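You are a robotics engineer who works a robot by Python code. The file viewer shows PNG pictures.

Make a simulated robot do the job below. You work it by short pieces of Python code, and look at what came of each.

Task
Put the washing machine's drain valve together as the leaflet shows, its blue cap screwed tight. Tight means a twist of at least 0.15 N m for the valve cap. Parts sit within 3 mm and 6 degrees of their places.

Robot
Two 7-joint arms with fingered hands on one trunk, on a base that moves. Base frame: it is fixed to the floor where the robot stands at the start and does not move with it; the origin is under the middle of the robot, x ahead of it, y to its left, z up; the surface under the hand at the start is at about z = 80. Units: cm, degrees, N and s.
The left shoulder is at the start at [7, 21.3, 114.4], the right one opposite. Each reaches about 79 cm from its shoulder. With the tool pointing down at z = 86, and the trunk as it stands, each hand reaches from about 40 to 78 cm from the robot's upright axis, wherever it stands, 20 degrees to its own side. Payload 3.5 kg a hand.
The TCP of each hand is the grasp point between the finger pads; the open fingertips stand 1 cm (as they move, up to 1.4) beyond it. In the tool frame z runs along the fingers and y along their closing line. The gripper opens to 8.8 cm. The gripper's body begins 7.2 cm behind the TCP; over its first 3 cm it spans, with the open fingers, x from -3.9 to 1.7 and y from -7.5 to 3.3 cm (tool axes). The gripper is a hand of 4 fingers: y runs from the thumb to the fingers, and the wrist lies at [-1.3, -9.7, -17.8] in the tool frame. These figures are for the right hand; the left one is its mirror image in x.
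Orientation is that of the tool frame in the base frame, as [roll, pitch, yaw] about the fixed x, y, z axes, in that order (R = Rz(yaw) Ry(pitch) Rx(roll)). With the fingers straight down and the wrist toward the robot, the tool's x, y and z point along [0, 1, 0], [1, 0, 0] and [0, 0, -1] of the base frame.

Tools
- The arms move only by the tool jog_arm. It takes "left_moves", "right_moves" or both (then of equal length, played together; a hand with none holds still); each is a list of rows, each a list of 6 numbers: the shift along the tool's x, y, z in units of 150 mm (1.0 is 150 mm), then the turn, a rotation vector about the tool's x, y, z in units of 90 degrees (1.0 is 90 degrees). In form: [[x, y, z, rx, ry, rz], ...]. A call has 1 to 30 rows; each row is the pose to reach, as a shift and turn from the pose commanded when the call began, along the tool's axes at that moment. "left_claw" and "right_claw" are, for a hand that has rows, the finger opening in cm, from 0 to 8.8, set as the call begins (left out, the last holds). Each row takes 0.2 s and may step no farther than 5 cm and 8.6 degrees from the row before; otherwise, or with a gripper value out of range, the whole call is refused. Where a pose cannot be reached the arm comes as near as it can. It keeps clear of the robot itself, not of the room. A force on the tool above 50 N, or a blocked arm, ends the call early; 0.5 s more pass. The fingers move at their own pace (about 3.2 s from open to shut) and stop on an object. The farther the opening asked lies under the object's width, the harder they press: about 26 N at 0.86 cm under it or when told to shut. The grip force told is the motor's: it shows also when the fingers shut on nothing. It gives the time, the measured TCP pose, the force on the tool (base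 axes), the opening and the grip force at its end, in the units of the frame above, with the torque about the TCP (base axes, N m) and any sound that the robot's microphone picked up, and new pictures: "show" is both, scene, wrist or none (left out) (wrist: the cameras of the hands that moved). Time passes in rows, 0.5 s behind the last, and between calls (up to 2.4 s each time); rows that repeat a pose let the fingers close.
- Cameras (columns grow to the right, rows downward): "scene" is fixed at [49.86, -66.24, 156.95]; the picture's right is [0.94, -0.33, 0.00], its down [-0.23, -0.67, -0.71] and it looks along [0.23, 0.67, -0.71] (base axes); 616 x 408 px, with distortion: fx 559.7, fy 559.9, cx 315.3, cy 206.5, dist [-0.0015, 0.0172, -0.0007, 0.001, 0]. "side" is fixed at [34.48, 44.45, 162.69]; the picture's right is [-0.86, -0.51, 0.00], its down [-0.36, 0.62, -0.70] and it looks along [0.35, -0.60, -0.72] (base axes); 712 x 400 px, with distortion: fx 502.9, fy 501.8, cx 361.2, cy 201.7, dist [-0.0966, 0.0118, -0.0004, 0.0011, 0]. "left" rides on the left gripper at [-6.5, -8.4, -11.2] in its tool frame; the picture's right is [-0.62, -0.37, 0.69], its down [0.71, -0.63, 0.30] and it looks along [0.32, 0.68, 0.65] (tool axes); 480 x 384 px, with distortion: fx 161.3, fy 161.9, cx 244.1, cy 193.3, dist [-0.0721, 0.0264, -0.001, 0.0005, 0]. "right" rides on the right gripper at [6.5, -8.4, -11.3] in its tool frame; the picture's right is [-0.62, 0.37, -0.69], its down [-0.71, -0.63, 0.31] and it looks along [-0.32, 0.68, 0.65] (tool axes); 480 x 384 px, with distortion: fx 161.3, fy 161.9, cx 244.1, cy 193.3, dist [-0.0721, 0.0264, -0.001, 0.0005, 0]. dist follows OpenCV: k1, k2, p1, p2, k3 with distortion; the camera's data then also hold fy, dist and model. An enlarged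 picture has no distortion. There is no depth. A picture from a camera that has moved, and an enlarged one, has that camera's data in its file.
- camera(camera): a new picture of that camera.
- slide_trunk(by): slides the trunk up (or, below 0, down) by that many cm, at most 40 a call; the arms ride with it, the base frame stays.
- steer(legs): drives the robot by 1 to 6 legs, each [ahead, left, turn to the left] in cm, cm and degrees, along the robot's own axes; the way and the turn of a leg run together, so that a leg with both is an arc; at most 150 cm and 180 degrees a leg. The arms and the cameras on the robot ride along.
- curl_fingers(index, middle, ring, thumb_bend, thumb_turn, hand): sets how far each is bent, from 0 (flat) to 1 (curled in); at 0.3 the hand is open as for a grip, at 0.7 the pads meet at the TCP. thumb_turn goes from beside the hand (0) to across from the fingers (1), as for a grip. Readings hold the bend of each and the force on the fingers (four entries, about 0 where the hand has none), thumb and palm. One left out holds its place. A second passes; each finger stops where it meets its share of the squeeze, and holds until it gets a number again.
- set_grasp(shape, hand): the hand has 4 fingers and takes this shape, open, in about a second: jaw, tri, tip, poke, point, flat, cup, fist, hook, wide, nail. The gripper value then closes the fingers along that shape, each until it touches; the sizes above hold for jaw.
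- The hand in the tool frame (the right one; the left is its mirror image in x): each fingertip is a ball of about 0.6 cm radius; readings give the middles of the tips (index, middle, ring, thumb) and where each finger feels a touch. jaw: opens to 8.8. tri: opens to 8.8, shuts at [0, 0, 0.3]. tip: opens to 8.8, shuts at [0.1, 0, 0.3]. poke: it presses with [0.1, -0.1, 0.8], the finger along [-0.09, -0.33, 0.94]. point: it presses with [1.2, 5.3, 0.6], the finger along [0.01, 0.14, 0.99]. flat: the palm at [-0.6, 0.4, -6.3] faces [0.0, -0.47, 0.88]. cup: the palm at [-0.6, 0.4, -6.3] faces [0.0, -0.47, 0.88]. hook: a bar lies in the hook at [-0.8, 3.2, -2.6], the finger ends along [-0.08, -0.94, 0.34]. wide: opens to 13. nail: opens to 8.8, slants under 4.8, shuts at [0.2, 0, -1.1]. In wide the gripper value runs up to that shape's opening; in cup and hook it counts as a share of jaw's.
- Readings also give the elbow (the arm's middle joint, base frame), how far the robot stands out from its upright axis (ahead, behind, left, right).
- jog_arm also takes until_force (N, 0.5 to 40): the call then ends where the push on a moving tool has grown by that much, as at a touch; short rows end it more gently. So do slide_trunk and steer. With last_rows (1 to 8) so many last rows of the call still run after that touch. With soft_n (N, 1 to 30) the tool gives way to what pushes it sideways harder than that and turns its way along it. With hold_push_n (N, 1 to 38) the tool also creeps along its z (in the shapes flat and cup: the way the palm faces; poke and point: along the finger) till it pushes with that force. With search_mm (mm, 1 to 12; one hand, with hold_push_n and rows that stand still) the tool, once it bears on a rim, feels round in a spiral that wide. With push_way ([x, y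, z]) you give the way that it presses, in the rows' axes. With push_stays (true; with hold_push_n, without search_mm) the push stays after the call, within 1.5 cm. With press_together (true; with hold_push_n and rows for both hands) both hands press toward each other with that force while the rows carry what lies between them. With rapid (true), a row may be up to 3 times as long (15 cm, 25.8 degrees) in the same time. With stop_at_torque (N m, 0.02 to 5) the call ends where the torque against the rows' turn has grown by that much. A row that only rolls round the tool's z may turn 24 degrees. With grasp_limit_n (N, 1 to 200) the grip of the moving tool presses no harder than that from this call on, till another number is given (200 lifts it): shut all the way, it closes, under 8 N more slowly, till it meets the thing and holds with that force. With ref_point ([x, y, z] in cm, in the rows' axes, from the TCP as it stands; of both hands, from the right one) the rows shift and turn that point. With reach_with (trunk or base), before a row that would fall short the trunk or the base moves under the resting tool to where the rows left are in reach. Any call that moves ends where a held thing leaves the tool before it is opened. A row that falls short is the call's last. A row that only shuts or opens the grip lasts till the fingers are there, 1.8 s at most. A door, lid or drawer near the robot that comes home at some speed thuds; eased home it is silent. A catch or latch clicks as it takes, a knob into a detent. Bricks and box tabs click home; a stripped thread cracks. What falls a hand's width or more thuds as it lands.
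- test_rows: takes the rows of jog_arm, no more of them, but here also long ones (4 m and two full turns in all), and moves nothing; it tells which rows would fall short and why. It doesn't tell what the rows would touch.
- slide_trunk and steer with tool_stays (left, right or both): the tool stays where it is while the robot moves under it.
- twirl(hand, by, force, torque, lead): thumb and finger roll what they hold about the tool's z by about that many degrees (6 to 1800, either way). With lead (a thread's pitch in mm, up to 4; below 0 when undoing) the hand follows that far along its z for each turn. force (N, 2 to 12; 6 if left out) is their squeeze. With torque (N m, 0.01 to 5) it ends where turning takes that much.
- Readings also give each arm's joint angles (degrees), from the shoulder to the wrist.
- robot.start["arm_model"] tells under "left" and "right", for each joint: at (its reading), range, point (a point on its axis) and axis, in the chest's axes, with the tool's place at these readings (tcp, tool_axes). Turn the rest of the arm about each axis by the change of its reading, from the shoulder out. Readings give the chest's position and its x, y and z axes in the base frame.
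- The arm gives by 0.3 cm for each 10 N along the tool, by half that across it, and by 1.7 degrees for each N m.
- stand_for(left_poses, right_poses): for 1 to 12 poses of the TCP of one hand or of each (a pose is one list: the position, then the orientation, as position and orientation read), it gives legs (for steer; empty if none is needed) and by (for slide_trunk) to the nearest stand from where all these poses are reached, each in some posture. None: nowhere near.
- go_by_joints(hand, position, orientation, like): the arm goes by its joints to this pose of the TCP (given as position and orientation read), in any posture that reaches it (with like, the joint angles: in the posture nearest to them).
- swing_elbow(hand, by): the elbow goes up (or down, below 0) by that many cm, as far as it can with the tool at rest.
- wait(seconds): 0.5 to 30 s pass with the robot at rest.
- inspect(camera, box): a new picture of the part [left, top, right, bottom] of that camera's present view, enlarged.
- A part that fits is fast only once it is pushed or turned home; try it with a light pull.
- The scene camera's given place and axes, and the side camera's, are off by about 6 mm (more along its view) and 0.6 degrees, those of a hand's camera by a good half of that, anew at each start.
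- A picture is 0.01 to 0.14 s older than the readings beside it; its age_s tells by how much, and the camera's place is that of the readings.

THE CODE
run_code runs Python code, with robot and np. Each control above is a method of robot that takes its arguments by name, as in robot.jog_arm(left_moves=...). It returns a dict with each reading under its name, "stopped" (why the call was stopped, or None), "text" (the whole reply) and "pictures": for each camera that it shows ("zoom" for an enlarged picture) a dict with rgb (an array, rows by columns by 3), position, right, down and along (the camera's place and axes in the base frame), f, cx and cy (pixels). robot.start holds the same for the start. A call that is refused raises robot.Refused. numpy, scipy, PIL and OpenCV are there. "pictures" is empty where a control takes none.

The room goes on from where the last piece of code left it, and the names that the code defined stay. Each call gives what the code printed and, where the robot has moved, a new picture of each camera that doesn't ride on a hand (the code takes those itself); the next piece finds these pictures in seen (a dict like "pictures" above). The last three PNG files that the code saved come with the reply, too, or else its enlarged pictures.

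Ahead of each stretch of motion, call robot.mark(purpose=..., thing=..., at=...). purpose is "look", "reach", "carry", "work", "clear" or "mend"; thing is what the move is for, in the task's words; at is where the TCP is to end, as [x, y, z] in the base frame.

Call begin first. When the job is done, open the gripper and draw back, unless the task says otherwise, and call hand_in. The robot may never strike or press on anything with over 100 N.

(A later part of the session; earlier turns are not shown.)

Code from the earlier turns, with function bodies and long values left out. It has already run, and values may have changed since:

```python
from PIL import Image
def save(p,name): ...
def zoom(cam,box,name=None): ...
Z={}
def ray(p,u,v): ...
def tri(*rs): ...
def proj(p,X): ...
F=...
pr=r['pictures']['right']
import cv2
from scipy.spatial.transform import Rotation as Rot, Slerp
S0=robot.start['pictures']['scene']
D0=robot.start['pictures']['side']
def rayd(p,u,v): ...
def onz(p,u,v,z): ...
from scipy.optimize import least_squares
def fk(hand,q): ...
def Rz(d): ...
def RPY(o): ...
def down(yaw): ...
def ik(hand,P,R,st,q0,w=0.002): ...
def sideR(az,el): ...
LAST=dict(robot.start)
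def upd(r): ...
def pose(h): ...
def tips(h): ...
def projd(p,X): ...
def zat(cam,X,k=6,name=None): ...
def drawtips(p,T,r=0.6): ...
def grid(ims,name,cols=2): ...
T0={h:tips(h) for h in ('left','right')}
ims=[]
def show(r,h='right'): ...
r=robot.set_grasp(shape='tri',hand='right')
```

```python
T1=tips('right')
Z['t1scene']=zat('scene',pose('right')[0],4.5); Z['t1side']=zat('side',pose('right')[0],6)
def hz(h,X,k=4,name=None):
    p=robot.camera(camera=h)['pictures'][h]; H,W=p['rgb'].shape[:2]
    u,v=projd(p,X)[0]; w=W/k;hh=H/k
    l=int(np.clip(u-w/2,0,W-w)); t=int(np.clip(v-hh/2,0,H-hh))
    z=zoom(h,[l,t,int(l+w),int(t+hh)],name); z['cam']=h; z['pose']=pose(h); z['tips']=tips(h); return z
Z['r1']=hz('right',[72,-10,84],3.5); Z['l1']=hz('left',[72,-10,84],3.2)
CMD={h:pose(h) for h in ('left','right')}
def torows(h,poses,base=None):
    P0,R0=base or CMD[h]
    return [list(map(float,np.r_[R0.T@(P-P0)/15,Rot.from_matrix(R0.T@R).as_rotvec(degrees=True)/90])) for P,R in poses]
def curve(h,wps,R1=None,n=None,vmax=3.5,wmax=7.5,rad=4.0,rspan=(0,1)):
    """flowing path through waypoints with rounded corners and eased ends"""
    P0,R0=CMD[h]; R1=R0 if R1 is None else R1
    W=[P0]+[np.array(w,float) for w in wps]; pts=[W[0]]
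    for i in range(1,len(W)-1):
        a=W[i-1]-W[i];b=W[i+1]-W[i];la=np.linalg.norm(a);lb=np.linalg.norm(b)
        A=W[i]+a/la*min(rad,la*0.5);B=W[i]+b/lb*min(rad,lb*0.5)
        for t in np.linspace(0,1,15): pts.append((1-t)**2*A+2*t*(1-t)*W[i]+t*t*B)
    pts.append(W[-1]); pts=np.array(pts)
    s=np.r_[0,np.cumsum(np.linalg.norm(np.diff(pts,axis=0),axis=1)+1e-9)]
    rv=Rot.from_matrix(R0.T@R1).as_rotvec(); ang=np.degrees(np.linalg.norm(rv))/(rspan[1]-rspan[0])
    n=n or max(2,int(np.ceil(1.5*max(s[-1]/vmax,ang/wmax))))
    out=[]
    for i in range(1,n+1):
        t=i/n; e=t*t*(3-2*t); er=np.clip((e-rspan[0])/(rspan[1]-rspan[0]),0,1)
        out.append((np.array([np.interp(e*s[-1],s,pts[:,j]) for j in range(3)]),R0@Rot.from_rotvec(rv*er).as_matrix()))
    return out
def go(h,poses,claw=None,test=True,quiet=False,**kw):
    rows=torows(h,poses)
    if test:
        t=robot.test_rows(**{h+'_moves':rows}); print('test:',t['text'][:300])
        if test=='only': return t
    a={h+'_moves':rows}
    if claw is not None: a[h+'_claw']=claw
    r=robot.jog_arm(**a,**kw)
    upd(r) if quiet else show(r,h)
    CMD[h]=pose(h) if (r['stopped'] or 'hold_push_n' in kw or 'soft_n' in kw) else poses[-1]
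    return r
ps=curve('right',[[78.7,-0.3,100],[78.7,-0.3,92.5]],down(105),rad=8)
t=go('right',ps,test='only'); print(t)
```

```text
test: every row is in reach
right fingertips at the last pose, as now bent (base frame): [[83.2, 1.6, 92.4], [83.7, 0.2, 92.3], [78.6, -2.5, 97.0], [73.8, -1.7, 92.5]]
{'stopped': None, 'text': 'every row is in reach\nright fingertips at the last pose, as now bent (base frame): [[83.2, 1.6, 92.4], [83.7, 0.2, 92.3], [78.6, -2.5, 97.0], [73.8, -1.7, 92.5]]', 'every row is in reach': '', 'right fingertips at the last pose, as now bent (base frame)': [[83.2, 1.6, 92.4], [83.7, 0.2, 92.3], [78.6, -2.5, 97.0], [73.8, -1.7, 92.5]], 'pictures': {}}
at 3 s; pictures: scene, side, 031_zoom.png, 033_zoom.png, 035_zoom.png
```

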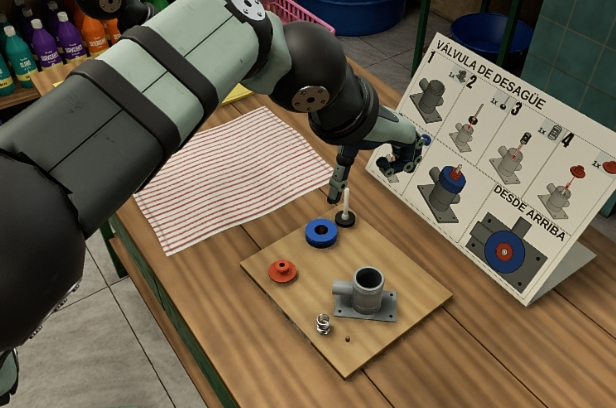

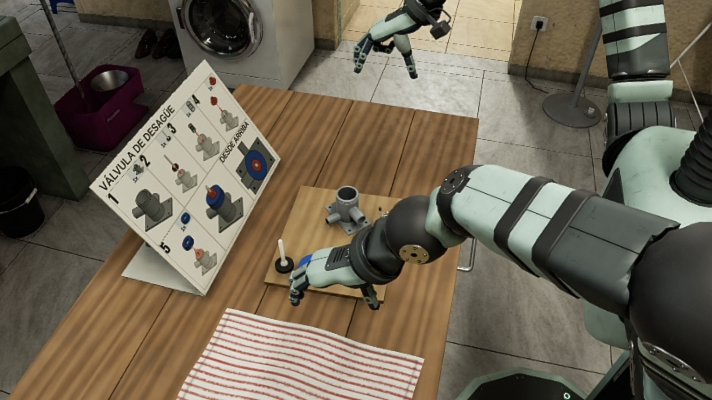

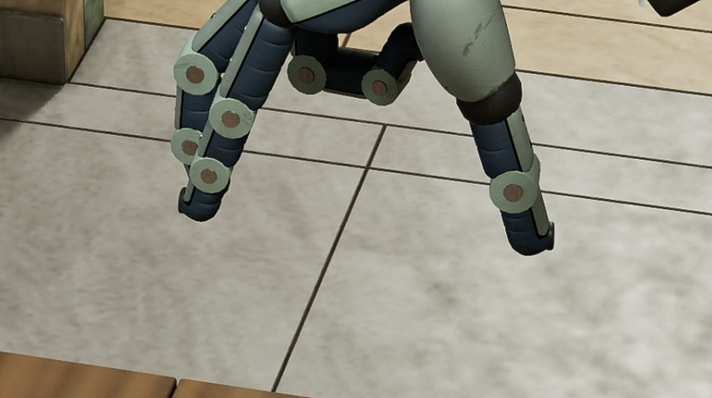

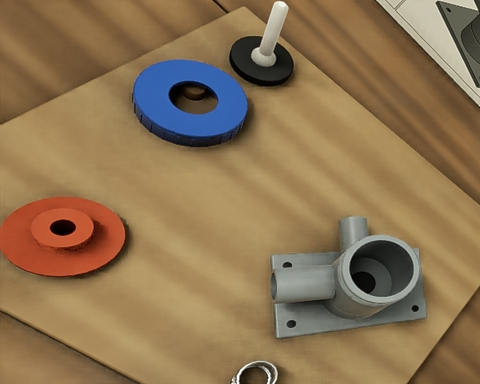

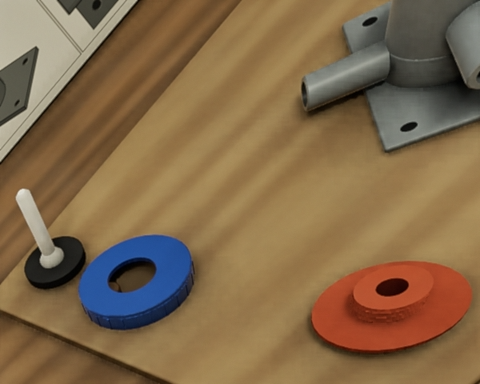

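```python
Z['r1b']=hz('right',[72,-19.5,85],6)
r=go('right',ps,claw=3.2,test=False)
T2=tips('right')
Z['t2scene']=zat('scene',[78.7,-.3,90],6); Z['t2side']=zat('side',[78.7,-.3,90],6); Z['r2']=hz('right',[78.7,-.3,89],3.2); Z['l2']=hz('left',[78.7,-.3,89],6)
grid([drawtips(Z[k],T2) for k in ('t2scene','t2side','r2','l2')]+[Z['r1b']['rgb'],drawtips(Z['t1scene'],T1)],'a.png')
```

```text
stopped: None | t 7.3
   right_position [78.61, -0.39, 92.57]
   right_orientation [-179.9, -0.1, 105.3]
   right_wrist_force [-0.3, 0.5, -0.4]
   right_wrist_torque [-0.02, 0.0, 0.02]
   right_gripper_width 3.27
   right_grasp_force 0.1
   right_bend [0.56, 0.55, 0.95, 0.55, 1.0]
   right_finger forces [0.0, 0.0, 0.0, 0.0, 0.1, 0.0]
   right_fingertips [[0.73, 2.07, 0.31], [-0.65, 2.18, 0.39], [-2.19, -0.56, -4.62], [-0.02, -2.19, 0.24]]
   right_joint angles [115.8, -3.7, 39.6, 68.3, 39.5, -5.4, -10.0]
  * right joints allow a turn about the tool's z of [30.0, -80.0]
at 7 s; pictures: scene, side, a.png
```

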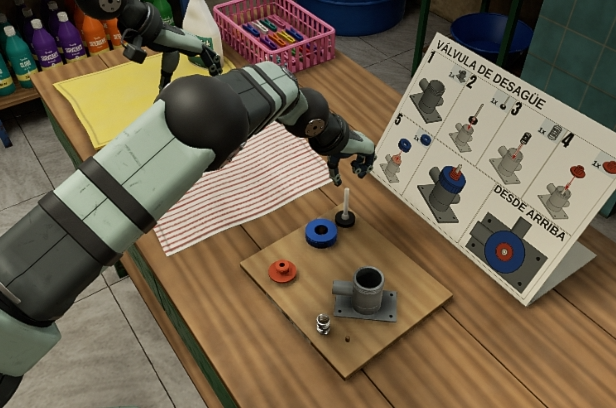

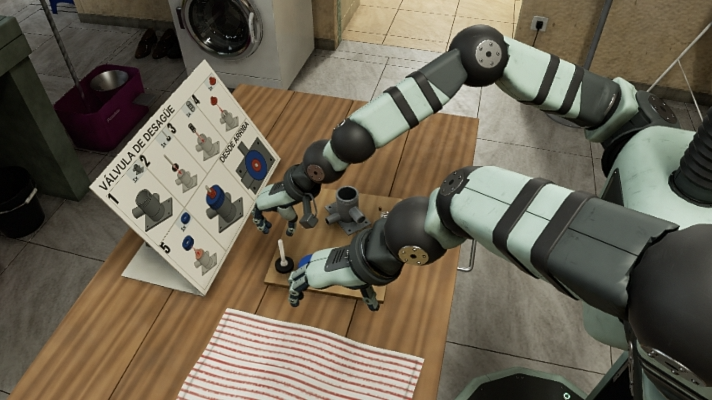

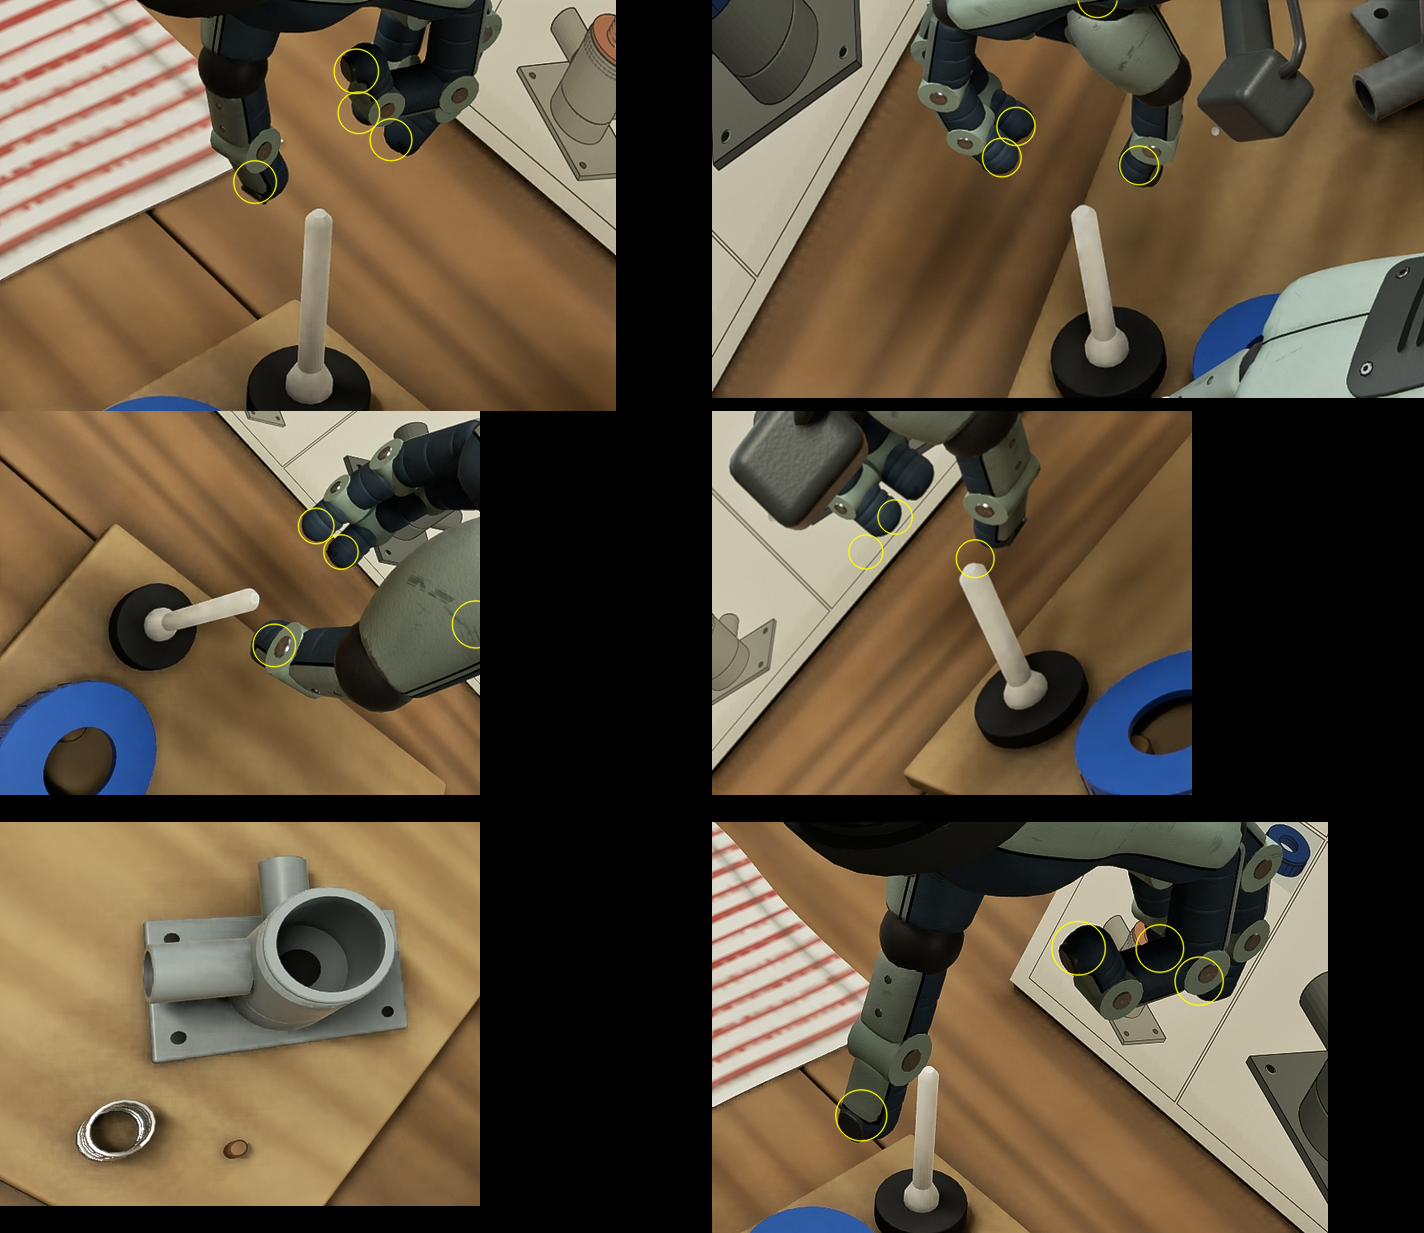

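```python
OBS={k:[tuple(a),tuple(b)] for k,(a,b) in F.items()}
def add(k,*o): OBS.setdefault(k,[]).extend(o)
add('stemtop',('r1',281.5,5),('r2',254,187)); add('capTop',('r1',192.5,96.5),('r2',80,351))
add('disc',('r1',262,58),('r2',156,213)); add('bodytop',('r1',381,267),('r1b',331.5,122.5)); add('red',('r1',63,227.5))
add('h1',('r1',291,324),('r1b',178,216)); add('h2',('r1',287,265),('r1b',172,117),('d2',308.5,321)); add('h4',('r1',415.5,308.5),('r1b',387.5,189.5),('s2',457,272))
add('boardc',('r1',244,7),('r2',116,114)); add('peg',('r1b',238.5,326.5)); add('springtop',('r1b',123,304))
TOBS=[('t0rightscene',T0['right'][3],146,250),('t0rightscene',T0['right'][2],503,218),('t0rightside',T0['right'][3],517,269),('t0rightside',T0['right'][0],202,181),
('t1side',T1[3],528,234),('t1side',T1[0],201,202),('t1scene',T1[3],158,290),('t1scene',T1[2],375,128),
('t2scene',T2[3],266,179),('t2scene',T2[1],405,134),('t2scene',T2[2],364,65),('t2side',T2[0],290,157),('t2side',T2[1],304,123),('t2side',T2[3],429,167),
('r2',T2[0],318,113),('r2',T2[1],343,140),('r2',T2[3],272,231)]
CAL={c:np.zeros(6) for c in ('scene','side','right','left')}
def cal(p,C=None):
    c=(C or CAL)[p['cam']]; M=np.column_stack([p['right'],p['down'],p['along']])
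    q=dict(p); q['position']=p['position']+M@c[:3]; M2=M@Rot.from_rotvec(np.radians(c[3:])).as_matrix()
    q['right'],q['down'],q['along']=M2.T; return q
def bundle():
    names=list(OBS); X0=np.array([tri(*[ray(Z[o[0]],*o[1:]) for o in OBS[k]])[0] for k in names])
    def f(x):
        C={c:x[6*i:6*i+6] for i,c in enumerate(('scene','side','right'))}; X=x[18:].reshape(-1,3); res=[x[:12]/0.5,x[12:18]/0.3]; cc={}
        g=lambda k: cc[k] if k in cc else cc.setdefault(k,cal(Z[k],C))
        for k,Xi in zip(names,X):
            for o in OBS[k]: res.append((proj(g(o[0]),Xi)-o[1:])/1.5)
        for k,Xi,u,v in TOBS: res.append((proj(g(k),Xi)-(u,v))/(2.5 if '2' in k else 7))
        return np.concatenate(res)
    s=least_squares(f,np.r_[np.zeros(18),X0.ravel()],loss='soft_l1')
    for i,c in enumerate(('scene','side','right')): CAL[c]=s.x[6*i:6*i+6]
    print(CAL,'rms',np.sqrt(np.mean(s.fun**2)))
    for k,Xi,u,v in TOBS: print(k,(proj(cal(Z[k]),Xi)-(u,v)).round(1),end='; ')
    return dict(zip(names,s.x[18:].reshape(-1,3)))
PT=bundle(); print()
for k in PT: print(k,PT[k],[tuple((proj(cal(Z[o[0]]),PT[k])-o[1:]).round(1).tolist()) for o in OBS[k]])
for z in [82.5,83,83.5,84]: print(z,onz(cal(Z['r1b']),299,146,z))
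```

```text
{'scene': array([-0.015, -0.069,  0.026, -0.13 , -0.175, -0.104]), 'side': array([-0.074, -0.221, -0.056, -0.101,  0.025, -0.224]), 'right': array([ 0.018, -0.028, -0.4  , -0.006,  0.069,  0.067]), 'left': array([0., 0., 0., 0., 0., 0.])} rms 0.4551377745014385
t0rightscene [-1.   0.1]; t0rightscene [2.4 2.1]; t0rightside [ 2.3 -3.9]; t0rightside [ 1.5 -2.8]; t1side [-0.8 -1.4]; t1side [ 3.  -2.6]; t1scene [-0.7  0.2]; t1scene [ 0.2 -4.6]; t2scene [-0.2 -2.5]; t2scene [-3.1  0.4]; t2scene [3.3 0.9]; t2side [ 0.1 -0.4]; t2side [0.3 2.5]; t2side [-1.7 -2. ]; r2 [-2.9  1.6]; r2 [-3.6 -0.1]; r2 [ 2.6 -0.2]; 
stemtop [78.51  -0.306 89.683] [(0.1, 0.2), (0.5, 0.0), (0.4, -0.8), (-0.2, -0.2)]
capTop [72.999 -2.385 83.055] [(-0.2, -0.4), (-0.6, 0.4), (0.5, 0.9), (0.1, 0.7)]
disc [78.485 -0.246 82.349] [(-0.4, -0.2), (0.1, 0.9), (0.4, 0.2), (2.0, 0.2)]
bodytop [ 74.929 -18.67   88.171] [(-0.8, 0.1), (0.6, 0.6), (1.5, 0.8), (1.0, -1.4)]
red [63.947 -8.295 83.721] [(-0.2, 0.3), (-0.5, -0.3), (-0.3, -0.1)]
springtop [ 66.847 -20.784  83.829] [(0.3, 0.1), (-1.4, -0.5), (-1.1, 0.7)]
peg [ 69.693 -23.909  82.032] [(0.2, 0.0), (0.2, -0.0), (-0.2, -0.2)]
h1 [ 70.335 -18.766  81.593] [(0.0, -0.1), (0.3, 0.2), (0.1, -0.1), (0.1, -0.1)]
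h3 [ 79.553 -18.566  81.572] [(-0.1, 0.0), (-0.1, -0.0)]
c1 [ 69.208 -19.162  81.48 ] [(0.3, -0.2), (0.4, 0.2)]
boardc [80.036  4.67  80.994] [(0.8, 0.4), (0.4, -0.8), (-0.4, -0.2), (-1.8, -1.4)]
h2 [ 72.19  -14.987  81.562] [(0.3, 0.4), (-0.3, -0.0), (-0.2, -0.1)]
h4 [ 77.718 -22.34   81.548] [(-0.3, -0.2), (0.3, 0.1), (-0.1, 0.0)]
82.5 [ 75.287 -18.605  82.5  ]
83 [ 75.12  -18.634  83.   ]
83.5 [ 74.953 -18.662  83.5  ]
84 [ 74.786 -18.691  84.   ]
at 7 s; pictures: none, as the robot has not moved
```

```python
CMD['right']=(pose('right')[0],CMD['right'][1])
robot.mark(purpose='reach',thing='plunger of the drain valve',at=[78.42,-0.31,88.4])
ps=curve('right',[[78.42,-0.31,88.4]],n=5)
r=go('right',ps,claw=1.8,test=False)
T3=tips('right')
def look(X,name='a.png',k=6,kh=3.2,tp=True,h='right',extra=None):
    V={'scene':zat('scene',X,k),'side':zat('side',X,k),'right':hz('right',X,kh),'left':hz('left',X,6 if extra is None else extra)}
    grid([drawtips(cal(V[c]),tips(h)) if tp and c!='left' else V[c]['rgb'] for c in V],name); return V
V=look([78.5,-.3,86])
```

```text
stopped: None | t 8.8
   right_position [78.41, -0.37, 88.43]
   right_orientation [-179.9, -0.1, 105.3]
   right_wrist_force [-0.2, 0.7, -0.5]
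   right_wrist_torque [0.0, 0.01, -0.02]
   right_gripper_width 1.7
   right_grasp_force 0.1
   right_bend [0.61, 0.62, 0.95, 0.62, 1.0]
   right_finger forces [0.0, 0.1, 0.0, 0.1, 0.0, 0.0]
   right_fingertips [[0.66, 1.49, 0.43], [-0.71, 1.53, 0.42], [-2.19, -0.56, -4.62], [-0.01, -1.56, 0.13]]
   right_joint angles [110.8, -4.7, 37.9, 67.2, 37.4, -1.7, -9.2]
  * right joints allow a turn about the tool's z of [30.0, -80.0]
at 9 s; pictures: scene, side, a.png
```

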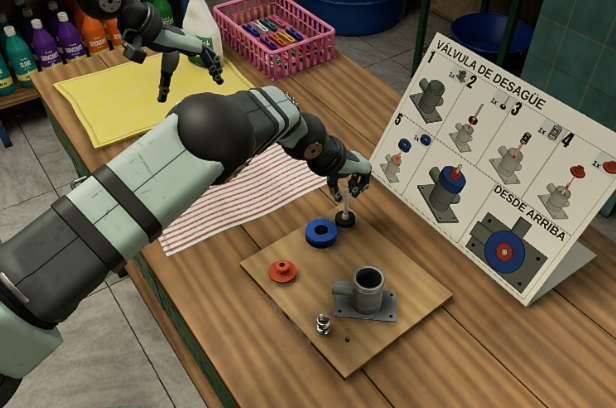

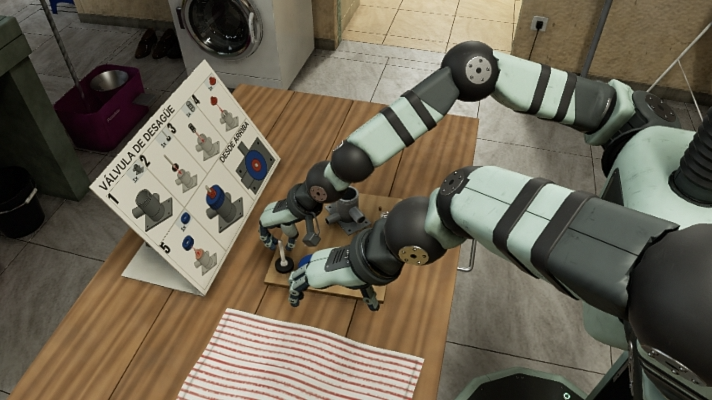

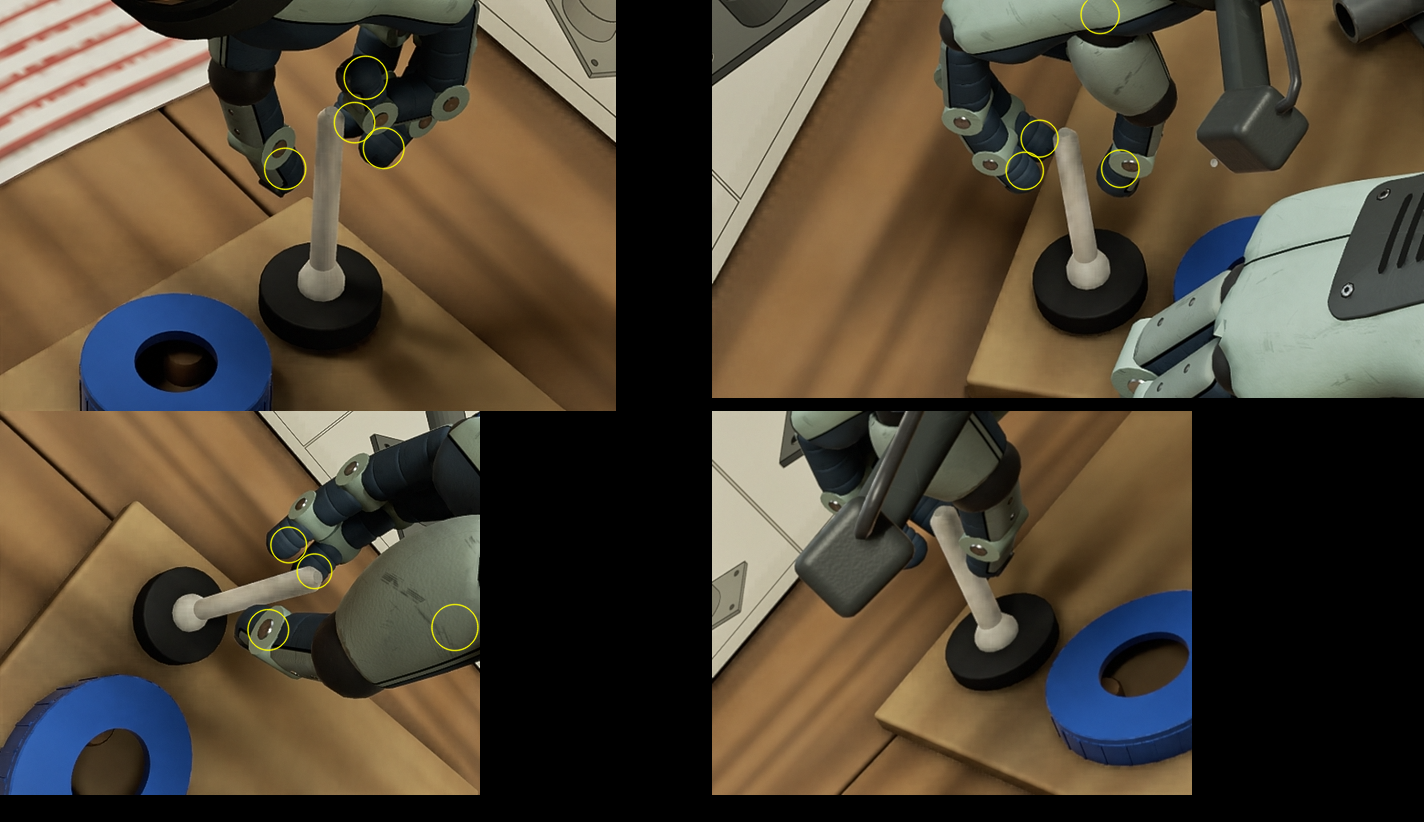

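```python
r=go('right',[CMD['right']]*2,claw=0,test=False,grasp_limit_n=8)
V=look([78.5,-.3,86],tp=False)
```

```text
stopped: None | t 10.5
   right_position [78.41, -0.38, 88.45]
   right_orientation [-179.9, -0.1, 105.3]
   right_wrist_force [-0.7, 0.1, 0.1]
   right_mean force [-0.15, 0.26, -0.18]
   right_wrist_torque [0.0, -0.01, 0.05]
   right_gripper_width 0.07
   right_grasp_force 7.9
   right_bend [0.71, 0.7, 0.99, 0.68, 1.0]
   right_finger forces [3.3, 4.3, 0.0, 0.0, 6.5, 0.1]
   right_fingertips [[0.75, 0.23, 0.26], [-0.69, 0.47, 0.27], [-2.05, -0.66, -5.02], [-0.1, -0.57, 0.22]]
   right_touch [[0.29, 0.07, 0.26], [-0.45, 0.29, 0.35], None, [0.0, -0.21, 0.16]]
   right_joint angles [110.8, -4.7, 37.9, 67.3, 37.4, -1.7, -9.2]
  * right joints allow a turn about the tool's z of [30.0, -80.0]
at 10 s; pictures: scene, side, a.png
```

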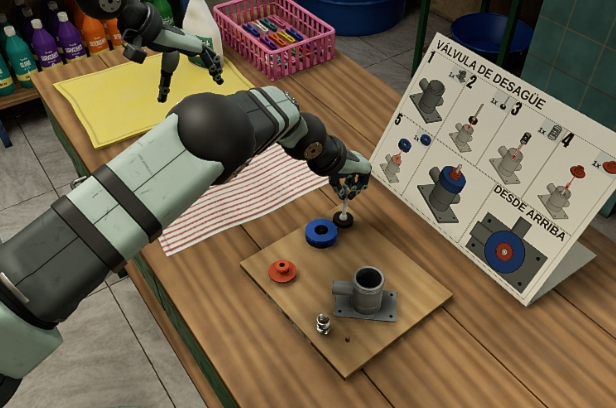

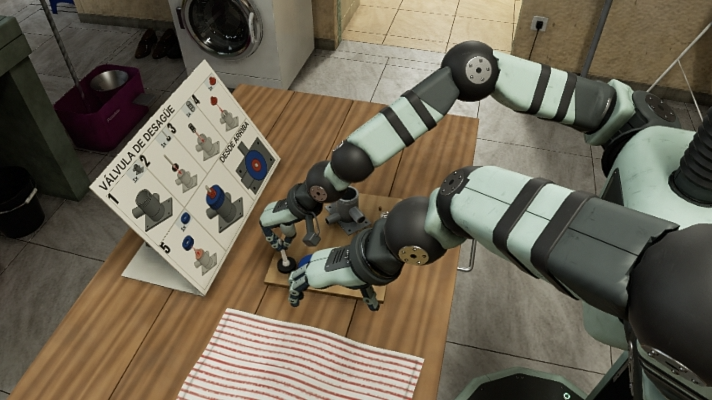

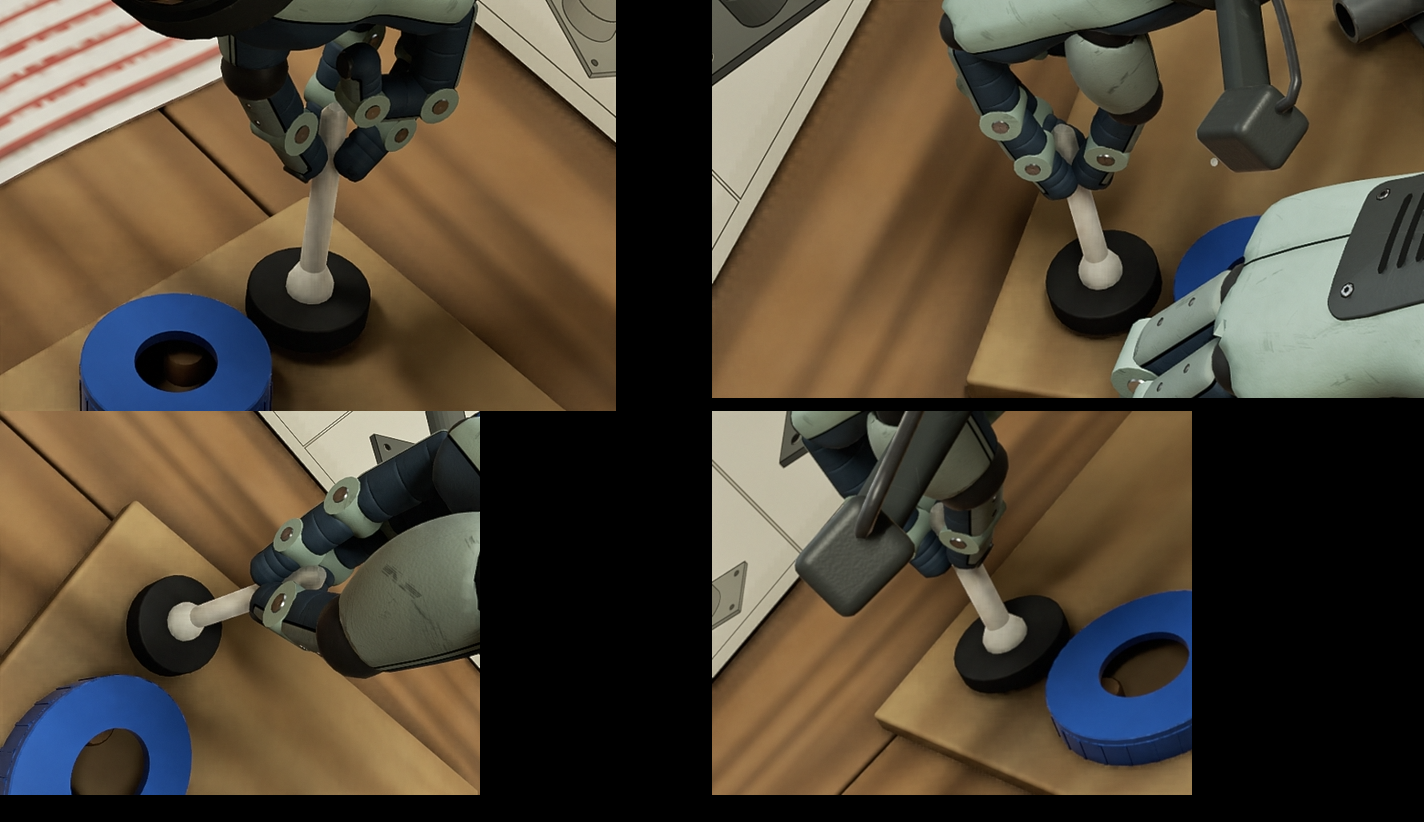

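```python
from scipy.ndimage import map_coordinates, gaussian_filter
def axis_of(x): a=np.array([x[3],x[4],1.0]); return a/np.linalg.norm(a)
def model_pts(p,x,model):
    """model: ('c',h,r,part) circles, ('l',h0,h1,r) side lines; x: origin, tilt; returns 3D points and their tangents"""
    a=axis_of(x); O=np.array(x[:3]); P=[];T=[]
    v=p['position']-O; e1=v-a*(v@a); D=np.linalg.norm(e1); e1/=D; e2=np.cross(a,e1)
    for m in model:
        if m[0]=='c':
            th={'all':np.arange(0,360,8),'front':np.arange(-76,77,8),'back':np.arange(100,261,8)}[m[3]]*np.pi/180
            P.append(O+a*m[1]+m[2]*(np.outer(np.cos(th),e1)+np.outer(np.sin(th),e2))); T.append(-np.outer(np.sin(th),e1)+np.outer(np.cos(th),e2))
        else:
            c=m[3]/D; s=np.sqrt(1-c*c); hs=np.linspace(m[1],m[2],m[4] if len(m)>4 else 14)
            for sg in(1,-1): P.append(O+np.outer(hs,a)+m[3]*(c*e1+sg*s*e2)); T.append(np.tile(a,(len(hs),1)))
    return np.vstack(P),np.vstack(T)
def fit(views,x0,mfun,free,sr=(6,4,3,2),name=None,thr=5):
    x=np.array(x0,float); views=[cal(v) for v in views]
    ims=[gaussian_filter(np.sqrt(v['rgb']/255.)*255,(0.7,0.7,0)) for v in views]
    for s in sr:
        data=[]
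        for v,im in zip(views,ims):
            P,T=model_pts(v,x,mfun(x)); uv=proj(v,P); t=proj(v,P+0.01*T)-uv; t/=np.linalg.norm(t,axis=1)[:,None]; n=np.c_[-t[:,1],t[:,0]]
            o=np.arange(-s-1,s+1.01,0.25); Q=uv[:,None]+o[None,:,None]*n[:,None]
            I=np.stack([map_coordinates(im[...,c],[Q[...,1],Q[...,0]],order=1,mode='nearest') for c in range(3)],-1)
            g=np.linalg.norm(I[:,6:]-I[:,:-6],axis=-1); j=g.argmax(1); oo=o[3:-3]
            ok=(g.max(1)>thr)&(j>0)&(j<len(oo)-1)&(uv[:,0]>2)&(uv[:,1]>2)&(uv[:,0]<im.shape[1]-2)&(uv[:,1]<im.shape[0]-2)
            data.append((uv+oo[j][:,None]*n,n,ok))
        def f(z):
            y=x.copy(); y[free]=z
            return np.concatenate([((proj(v,model_pts(v,y,mfun(y))[0])-d[0])*d[1]).sum(1)[d[2]] for v,d in zip(views,data)])
        so=least_squares(f,x[free],loss='cauchy',f_scale=0.8 if s<4 else 1.5); x[free]=so.x
    if name:
        out=[]
        for v in views:
            im=np.ascontiguousarray(v['rgb']).copy()
            for u in proj(v,model_pts(v,x,mfun(x))[0]): cv2.circle(im,(int(u[0]*16),int(u[1]*16)),12,(0,255,0),-1,cv2.LINE_AA,4)
            out.append(im)
        grid(out,name)
    print('fit',x,'n',len(so.fun),'med',np.median(np.abs(so.fun)).round(2)); return x
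mBody=lambda x:[('c',0,x[5],'all'),('l',-1.4,-4,x[6])]
xb=fit([Z['s2'],Z['d2']],[74.93,-18.67,88.17,0,0,1.97,2.42],mBody,[0,1,2,5,6],name='a.png')
mPl=lambda x:[('c',0,x[5],'back'),('c',-x[7],x[5],'front'),('l',-0.15,-0.85,x[5],4),('l',1.3,x[8],x[6],25)]
xp0=fit([Z['s1'],Z['d1']],[78.49,-0.25,82.35,0,0,1.88,0.39,1.0,6.8],mPl,[0,1,2,3,4,5,6,7],name='b.png')
A=tri(ray(cal(V['scene']),335,106),ray(cal(V['side']),351,128))[0];B=tri(ray(cal(V['scene']),308,289),ray(cal(V['side']),391,274))[0]
d=A-B; xp=xp0.copy(); xp[:3]=B; xp[3:5]=d[:2]/d[2]; xp[8]=4.2; print(xp)
xp=fit([V['scene'],V['side'],V['right']],xp,mPl,[0,1,2,3,4],name='c.png')
```

```text
fit [ 74.97  -18.672  88.184   0.      0.      1.981   2.38 ] n 144 med 0.23
fit [78.508 -0.23  82.312  0.001  0.     1.885  0.405  0.87   6.8  ] n 188 med 0.26
[78.016 -0.372 82.435  0.079  0.012  1.885  0.405  0.87   4.2  ]
fit [78.048 -0.356 82.407  0.085  0.017  1.885  0.405  0.87   4.2  ] n 275 med 0.3
at 10 s; pictures: a.png, b.png, c.png
```

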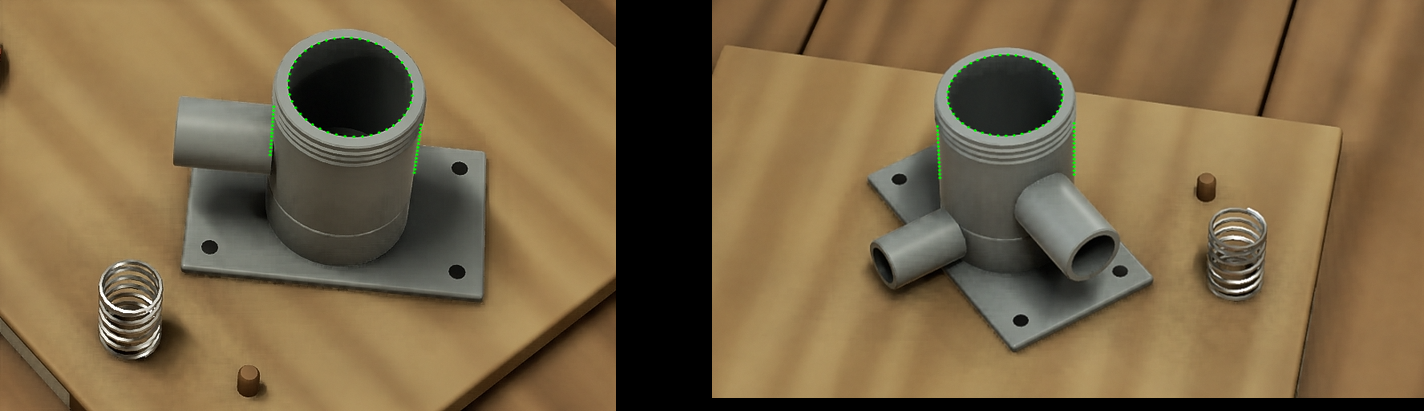

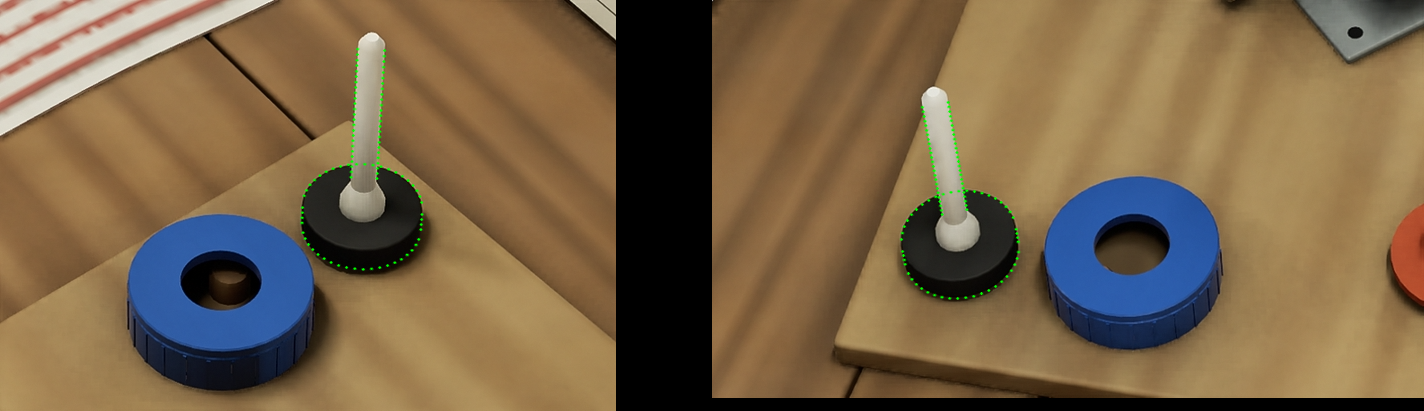

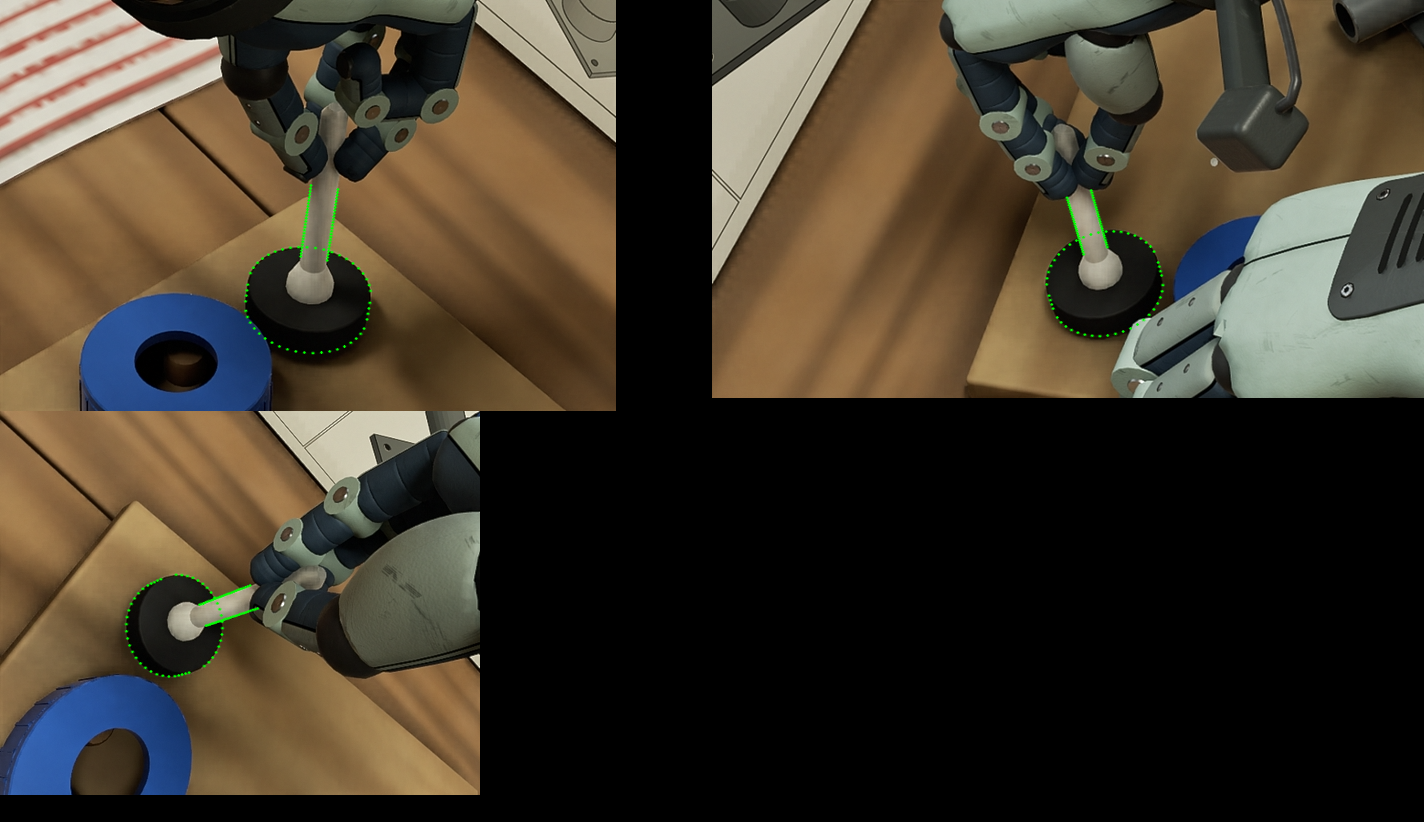

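```python
def place_pose(x,target,h='right',gain=1.0,dyaw=0,axis=(0,0,1)):
    """commanded hand pose that brings the held part (origin x[:3], axis) upright to target"""
    P,R=pose(h); Pc,Rc=CMD[h]; a=axis_of(x); v=np.cross(a,axis); ang=np.arcsin(np.linalg.norm(v))
    Q=Rz(dyaw)@Rot.from_rotvec(gain*ang*v/(np.linalg.norm(v)+1e-12)).as_matrix()
    Pn=np.array(target)-Q@(x[:3]-P)
    return Pc+(Pn-P),Q@Rc
BX=xb[:2].copy(); RIM=xb[2]
P,R=place_pose(xp,[*BX,90.6]); print(P)
robot.mark(purpose='carry',thing='plunger into the valve body',at=[float(P[0]),float(P[1]),91.0])
P0=CMD['right'][0]
ps=curve('right',[[P0[0]+0.3,P0[1],P[2]+2],P+[0,0,2],P],R,rspan=(0.15,0.8),vmax=3.0,rad=6)
r=go('right',ps)
V=look([*BX,91],tp=False)
xp[:5]=[*BX,90.6,0,0]
xp1=fit([V['scene'],V['side']],xp,mPl,[0,1,2,3,4],name='b.png',sr=(12,8,6,4,3,2))
```

```text
[ 74.832 -18.728  96.601]
test: every row is in reach
right fingertips at the last pose, as now bent (base frame): [[74.9, -18.0, 96.4], [75.6, -19.3, 96.4], [74.4, -21.0, 101.7], [74.3, -18.9, 96.4]]
stopped: None | t 13.8
   right_position [74.89, -18.8, 96.86]
   right_orientation [175.3, 0.6, 105.0]
   right_wrist_force [-0.5, 0.0, -0.5]
   right_wrist_torque [0.02, -0.01, 0.02]
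   right_gripper_width 0.07
   right_grasp_force 7.5
   right_bend [0.71, 0.7, 1.0, 0.68, 1.0]
   right_finger forces [3.4, 4.3, 0.0, 0.1, 6.5, 0.0]
   right_fingertips [[0.75, 0.23, 0.26], [-0.69, 0.47, 0.27], [-2.09, -0.5, -5.6], [-0.1, -0.57, 0.22]]
   right_touch [[0.28, 0.11, 0.28], [-0.45, 0.28, 0.26], None, [-0.06, -0.2, 0.23]]
   right_joint angles [136.8, 27.5, 31.5, 110.3, 35.4, 12.7, -16.1]
  * right joints allow a turn about the tool's z of [110.0, -240.0]
fit [ 74.967 -18.746  90.811   0.02    0.008   1.885   0.405   0.87    4.2  ] n 187 med 0.26
at 14 s; pictures: scene, side, a.png, b.png
```

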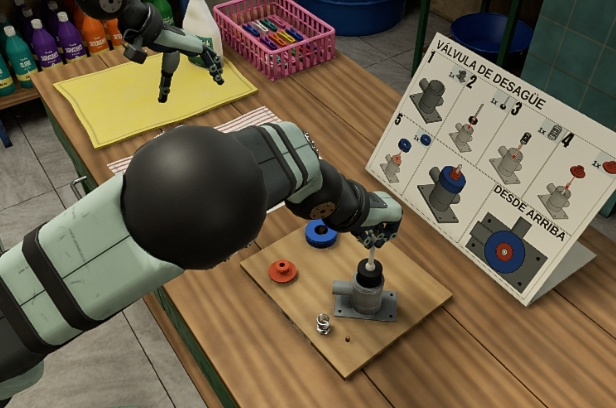

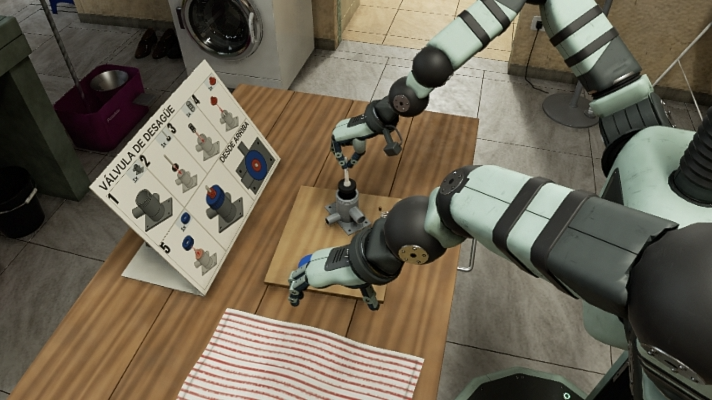

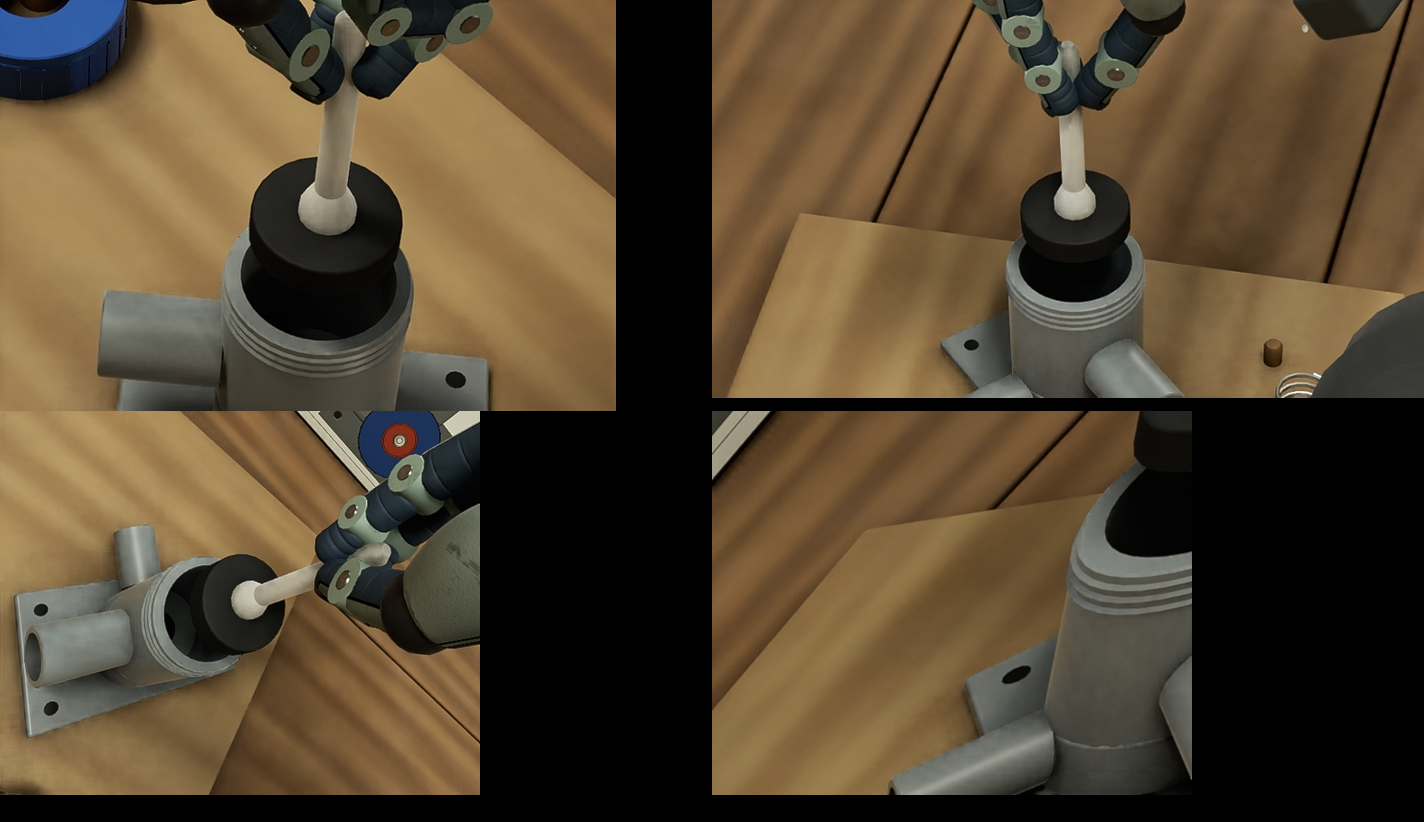

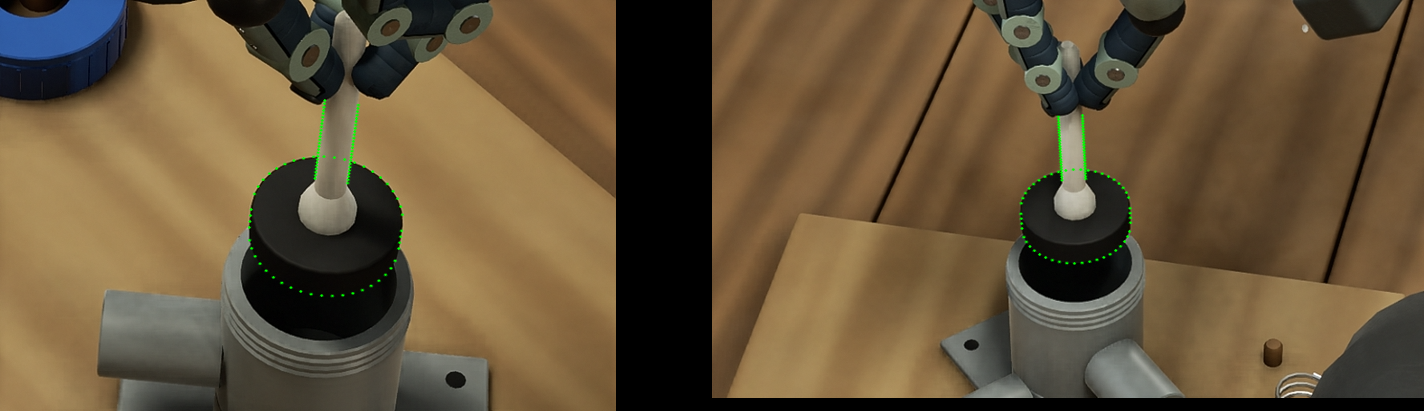

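```python
def descend(h,P,R,zend,step=0.45,lead=2):
    ps=curve(h,[P],R,n=lead); n=int(np.ceil((P[2]-zend)/step))
    return ps+[(np.array([P[0],P[1],z]),R) for z in np.linspace(P[2],zend,n+1)[1:]]
P,R=place_pose(xp1,[*BX,90.0])
ps=descend('right',P,R,P[2]-(90.0-84.3))
r=go('right',ps,test=False,until_force=2.5)
V=look([*BX,88],tp=False)
print(CMD['right'][0],ps[-1][0])
xb1=fit([V['scene'],V['side']],xb,mBody,[0,1,2])
```

```text
stopped: stopped in row 15 (right hand): the force on the tool changed by as much as was asked; the commanded pose now lies on the row's line, as far along as the tool got | t 17.6
   right_position [74.83, -18.79, 90.5]
   right_orientation [173.6, 0.4, 105.0]
   right_wrist_force [0.4, -0.2, -0.1]
   right_wrist_torque [-0.02, 0.0, -0.01]
   right_gripper_width 0.12
   right_grasp_force 8.8
   right_bend [0.71, 0.7, 1.0, 0.68, 1.0]
   right_finger forces [3.7, 4.6, 0.0, 0.1, 6.8, 0.0]
   right_fingertips [[0.75, 0.23, 0.26], [-0.69, 0.47, 0.27], [-2.09, -0.5, -5.6], [-0.1, -0.57, 0.22]]
   right_touch [[0.3, 0.08, 0.28], [-0.41, 0.23, 0.33], None, [0.03, -0.24, 0.22]]
   right_joint angles [127.3, 27.6, 30.0, 110.4, 30.2, 23.6, -17.4]
  * right joints allow a turn about the tool's z of [110.0, -230.0]
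  * stopped in row 15 (right hand) the force on the tool changed by as much as was asked; the commanded pose now lies on the row's line, as far along as the tool got
[ 74.83 -18.79  90.5 ] [ 74.713 -18.704  90.086]
fit [ 74.966 -18.674  88.173   0.      0.      1.981   2.38 ] n 122 med 0.33
at 18 s; pictures: scene, side, a.png
```

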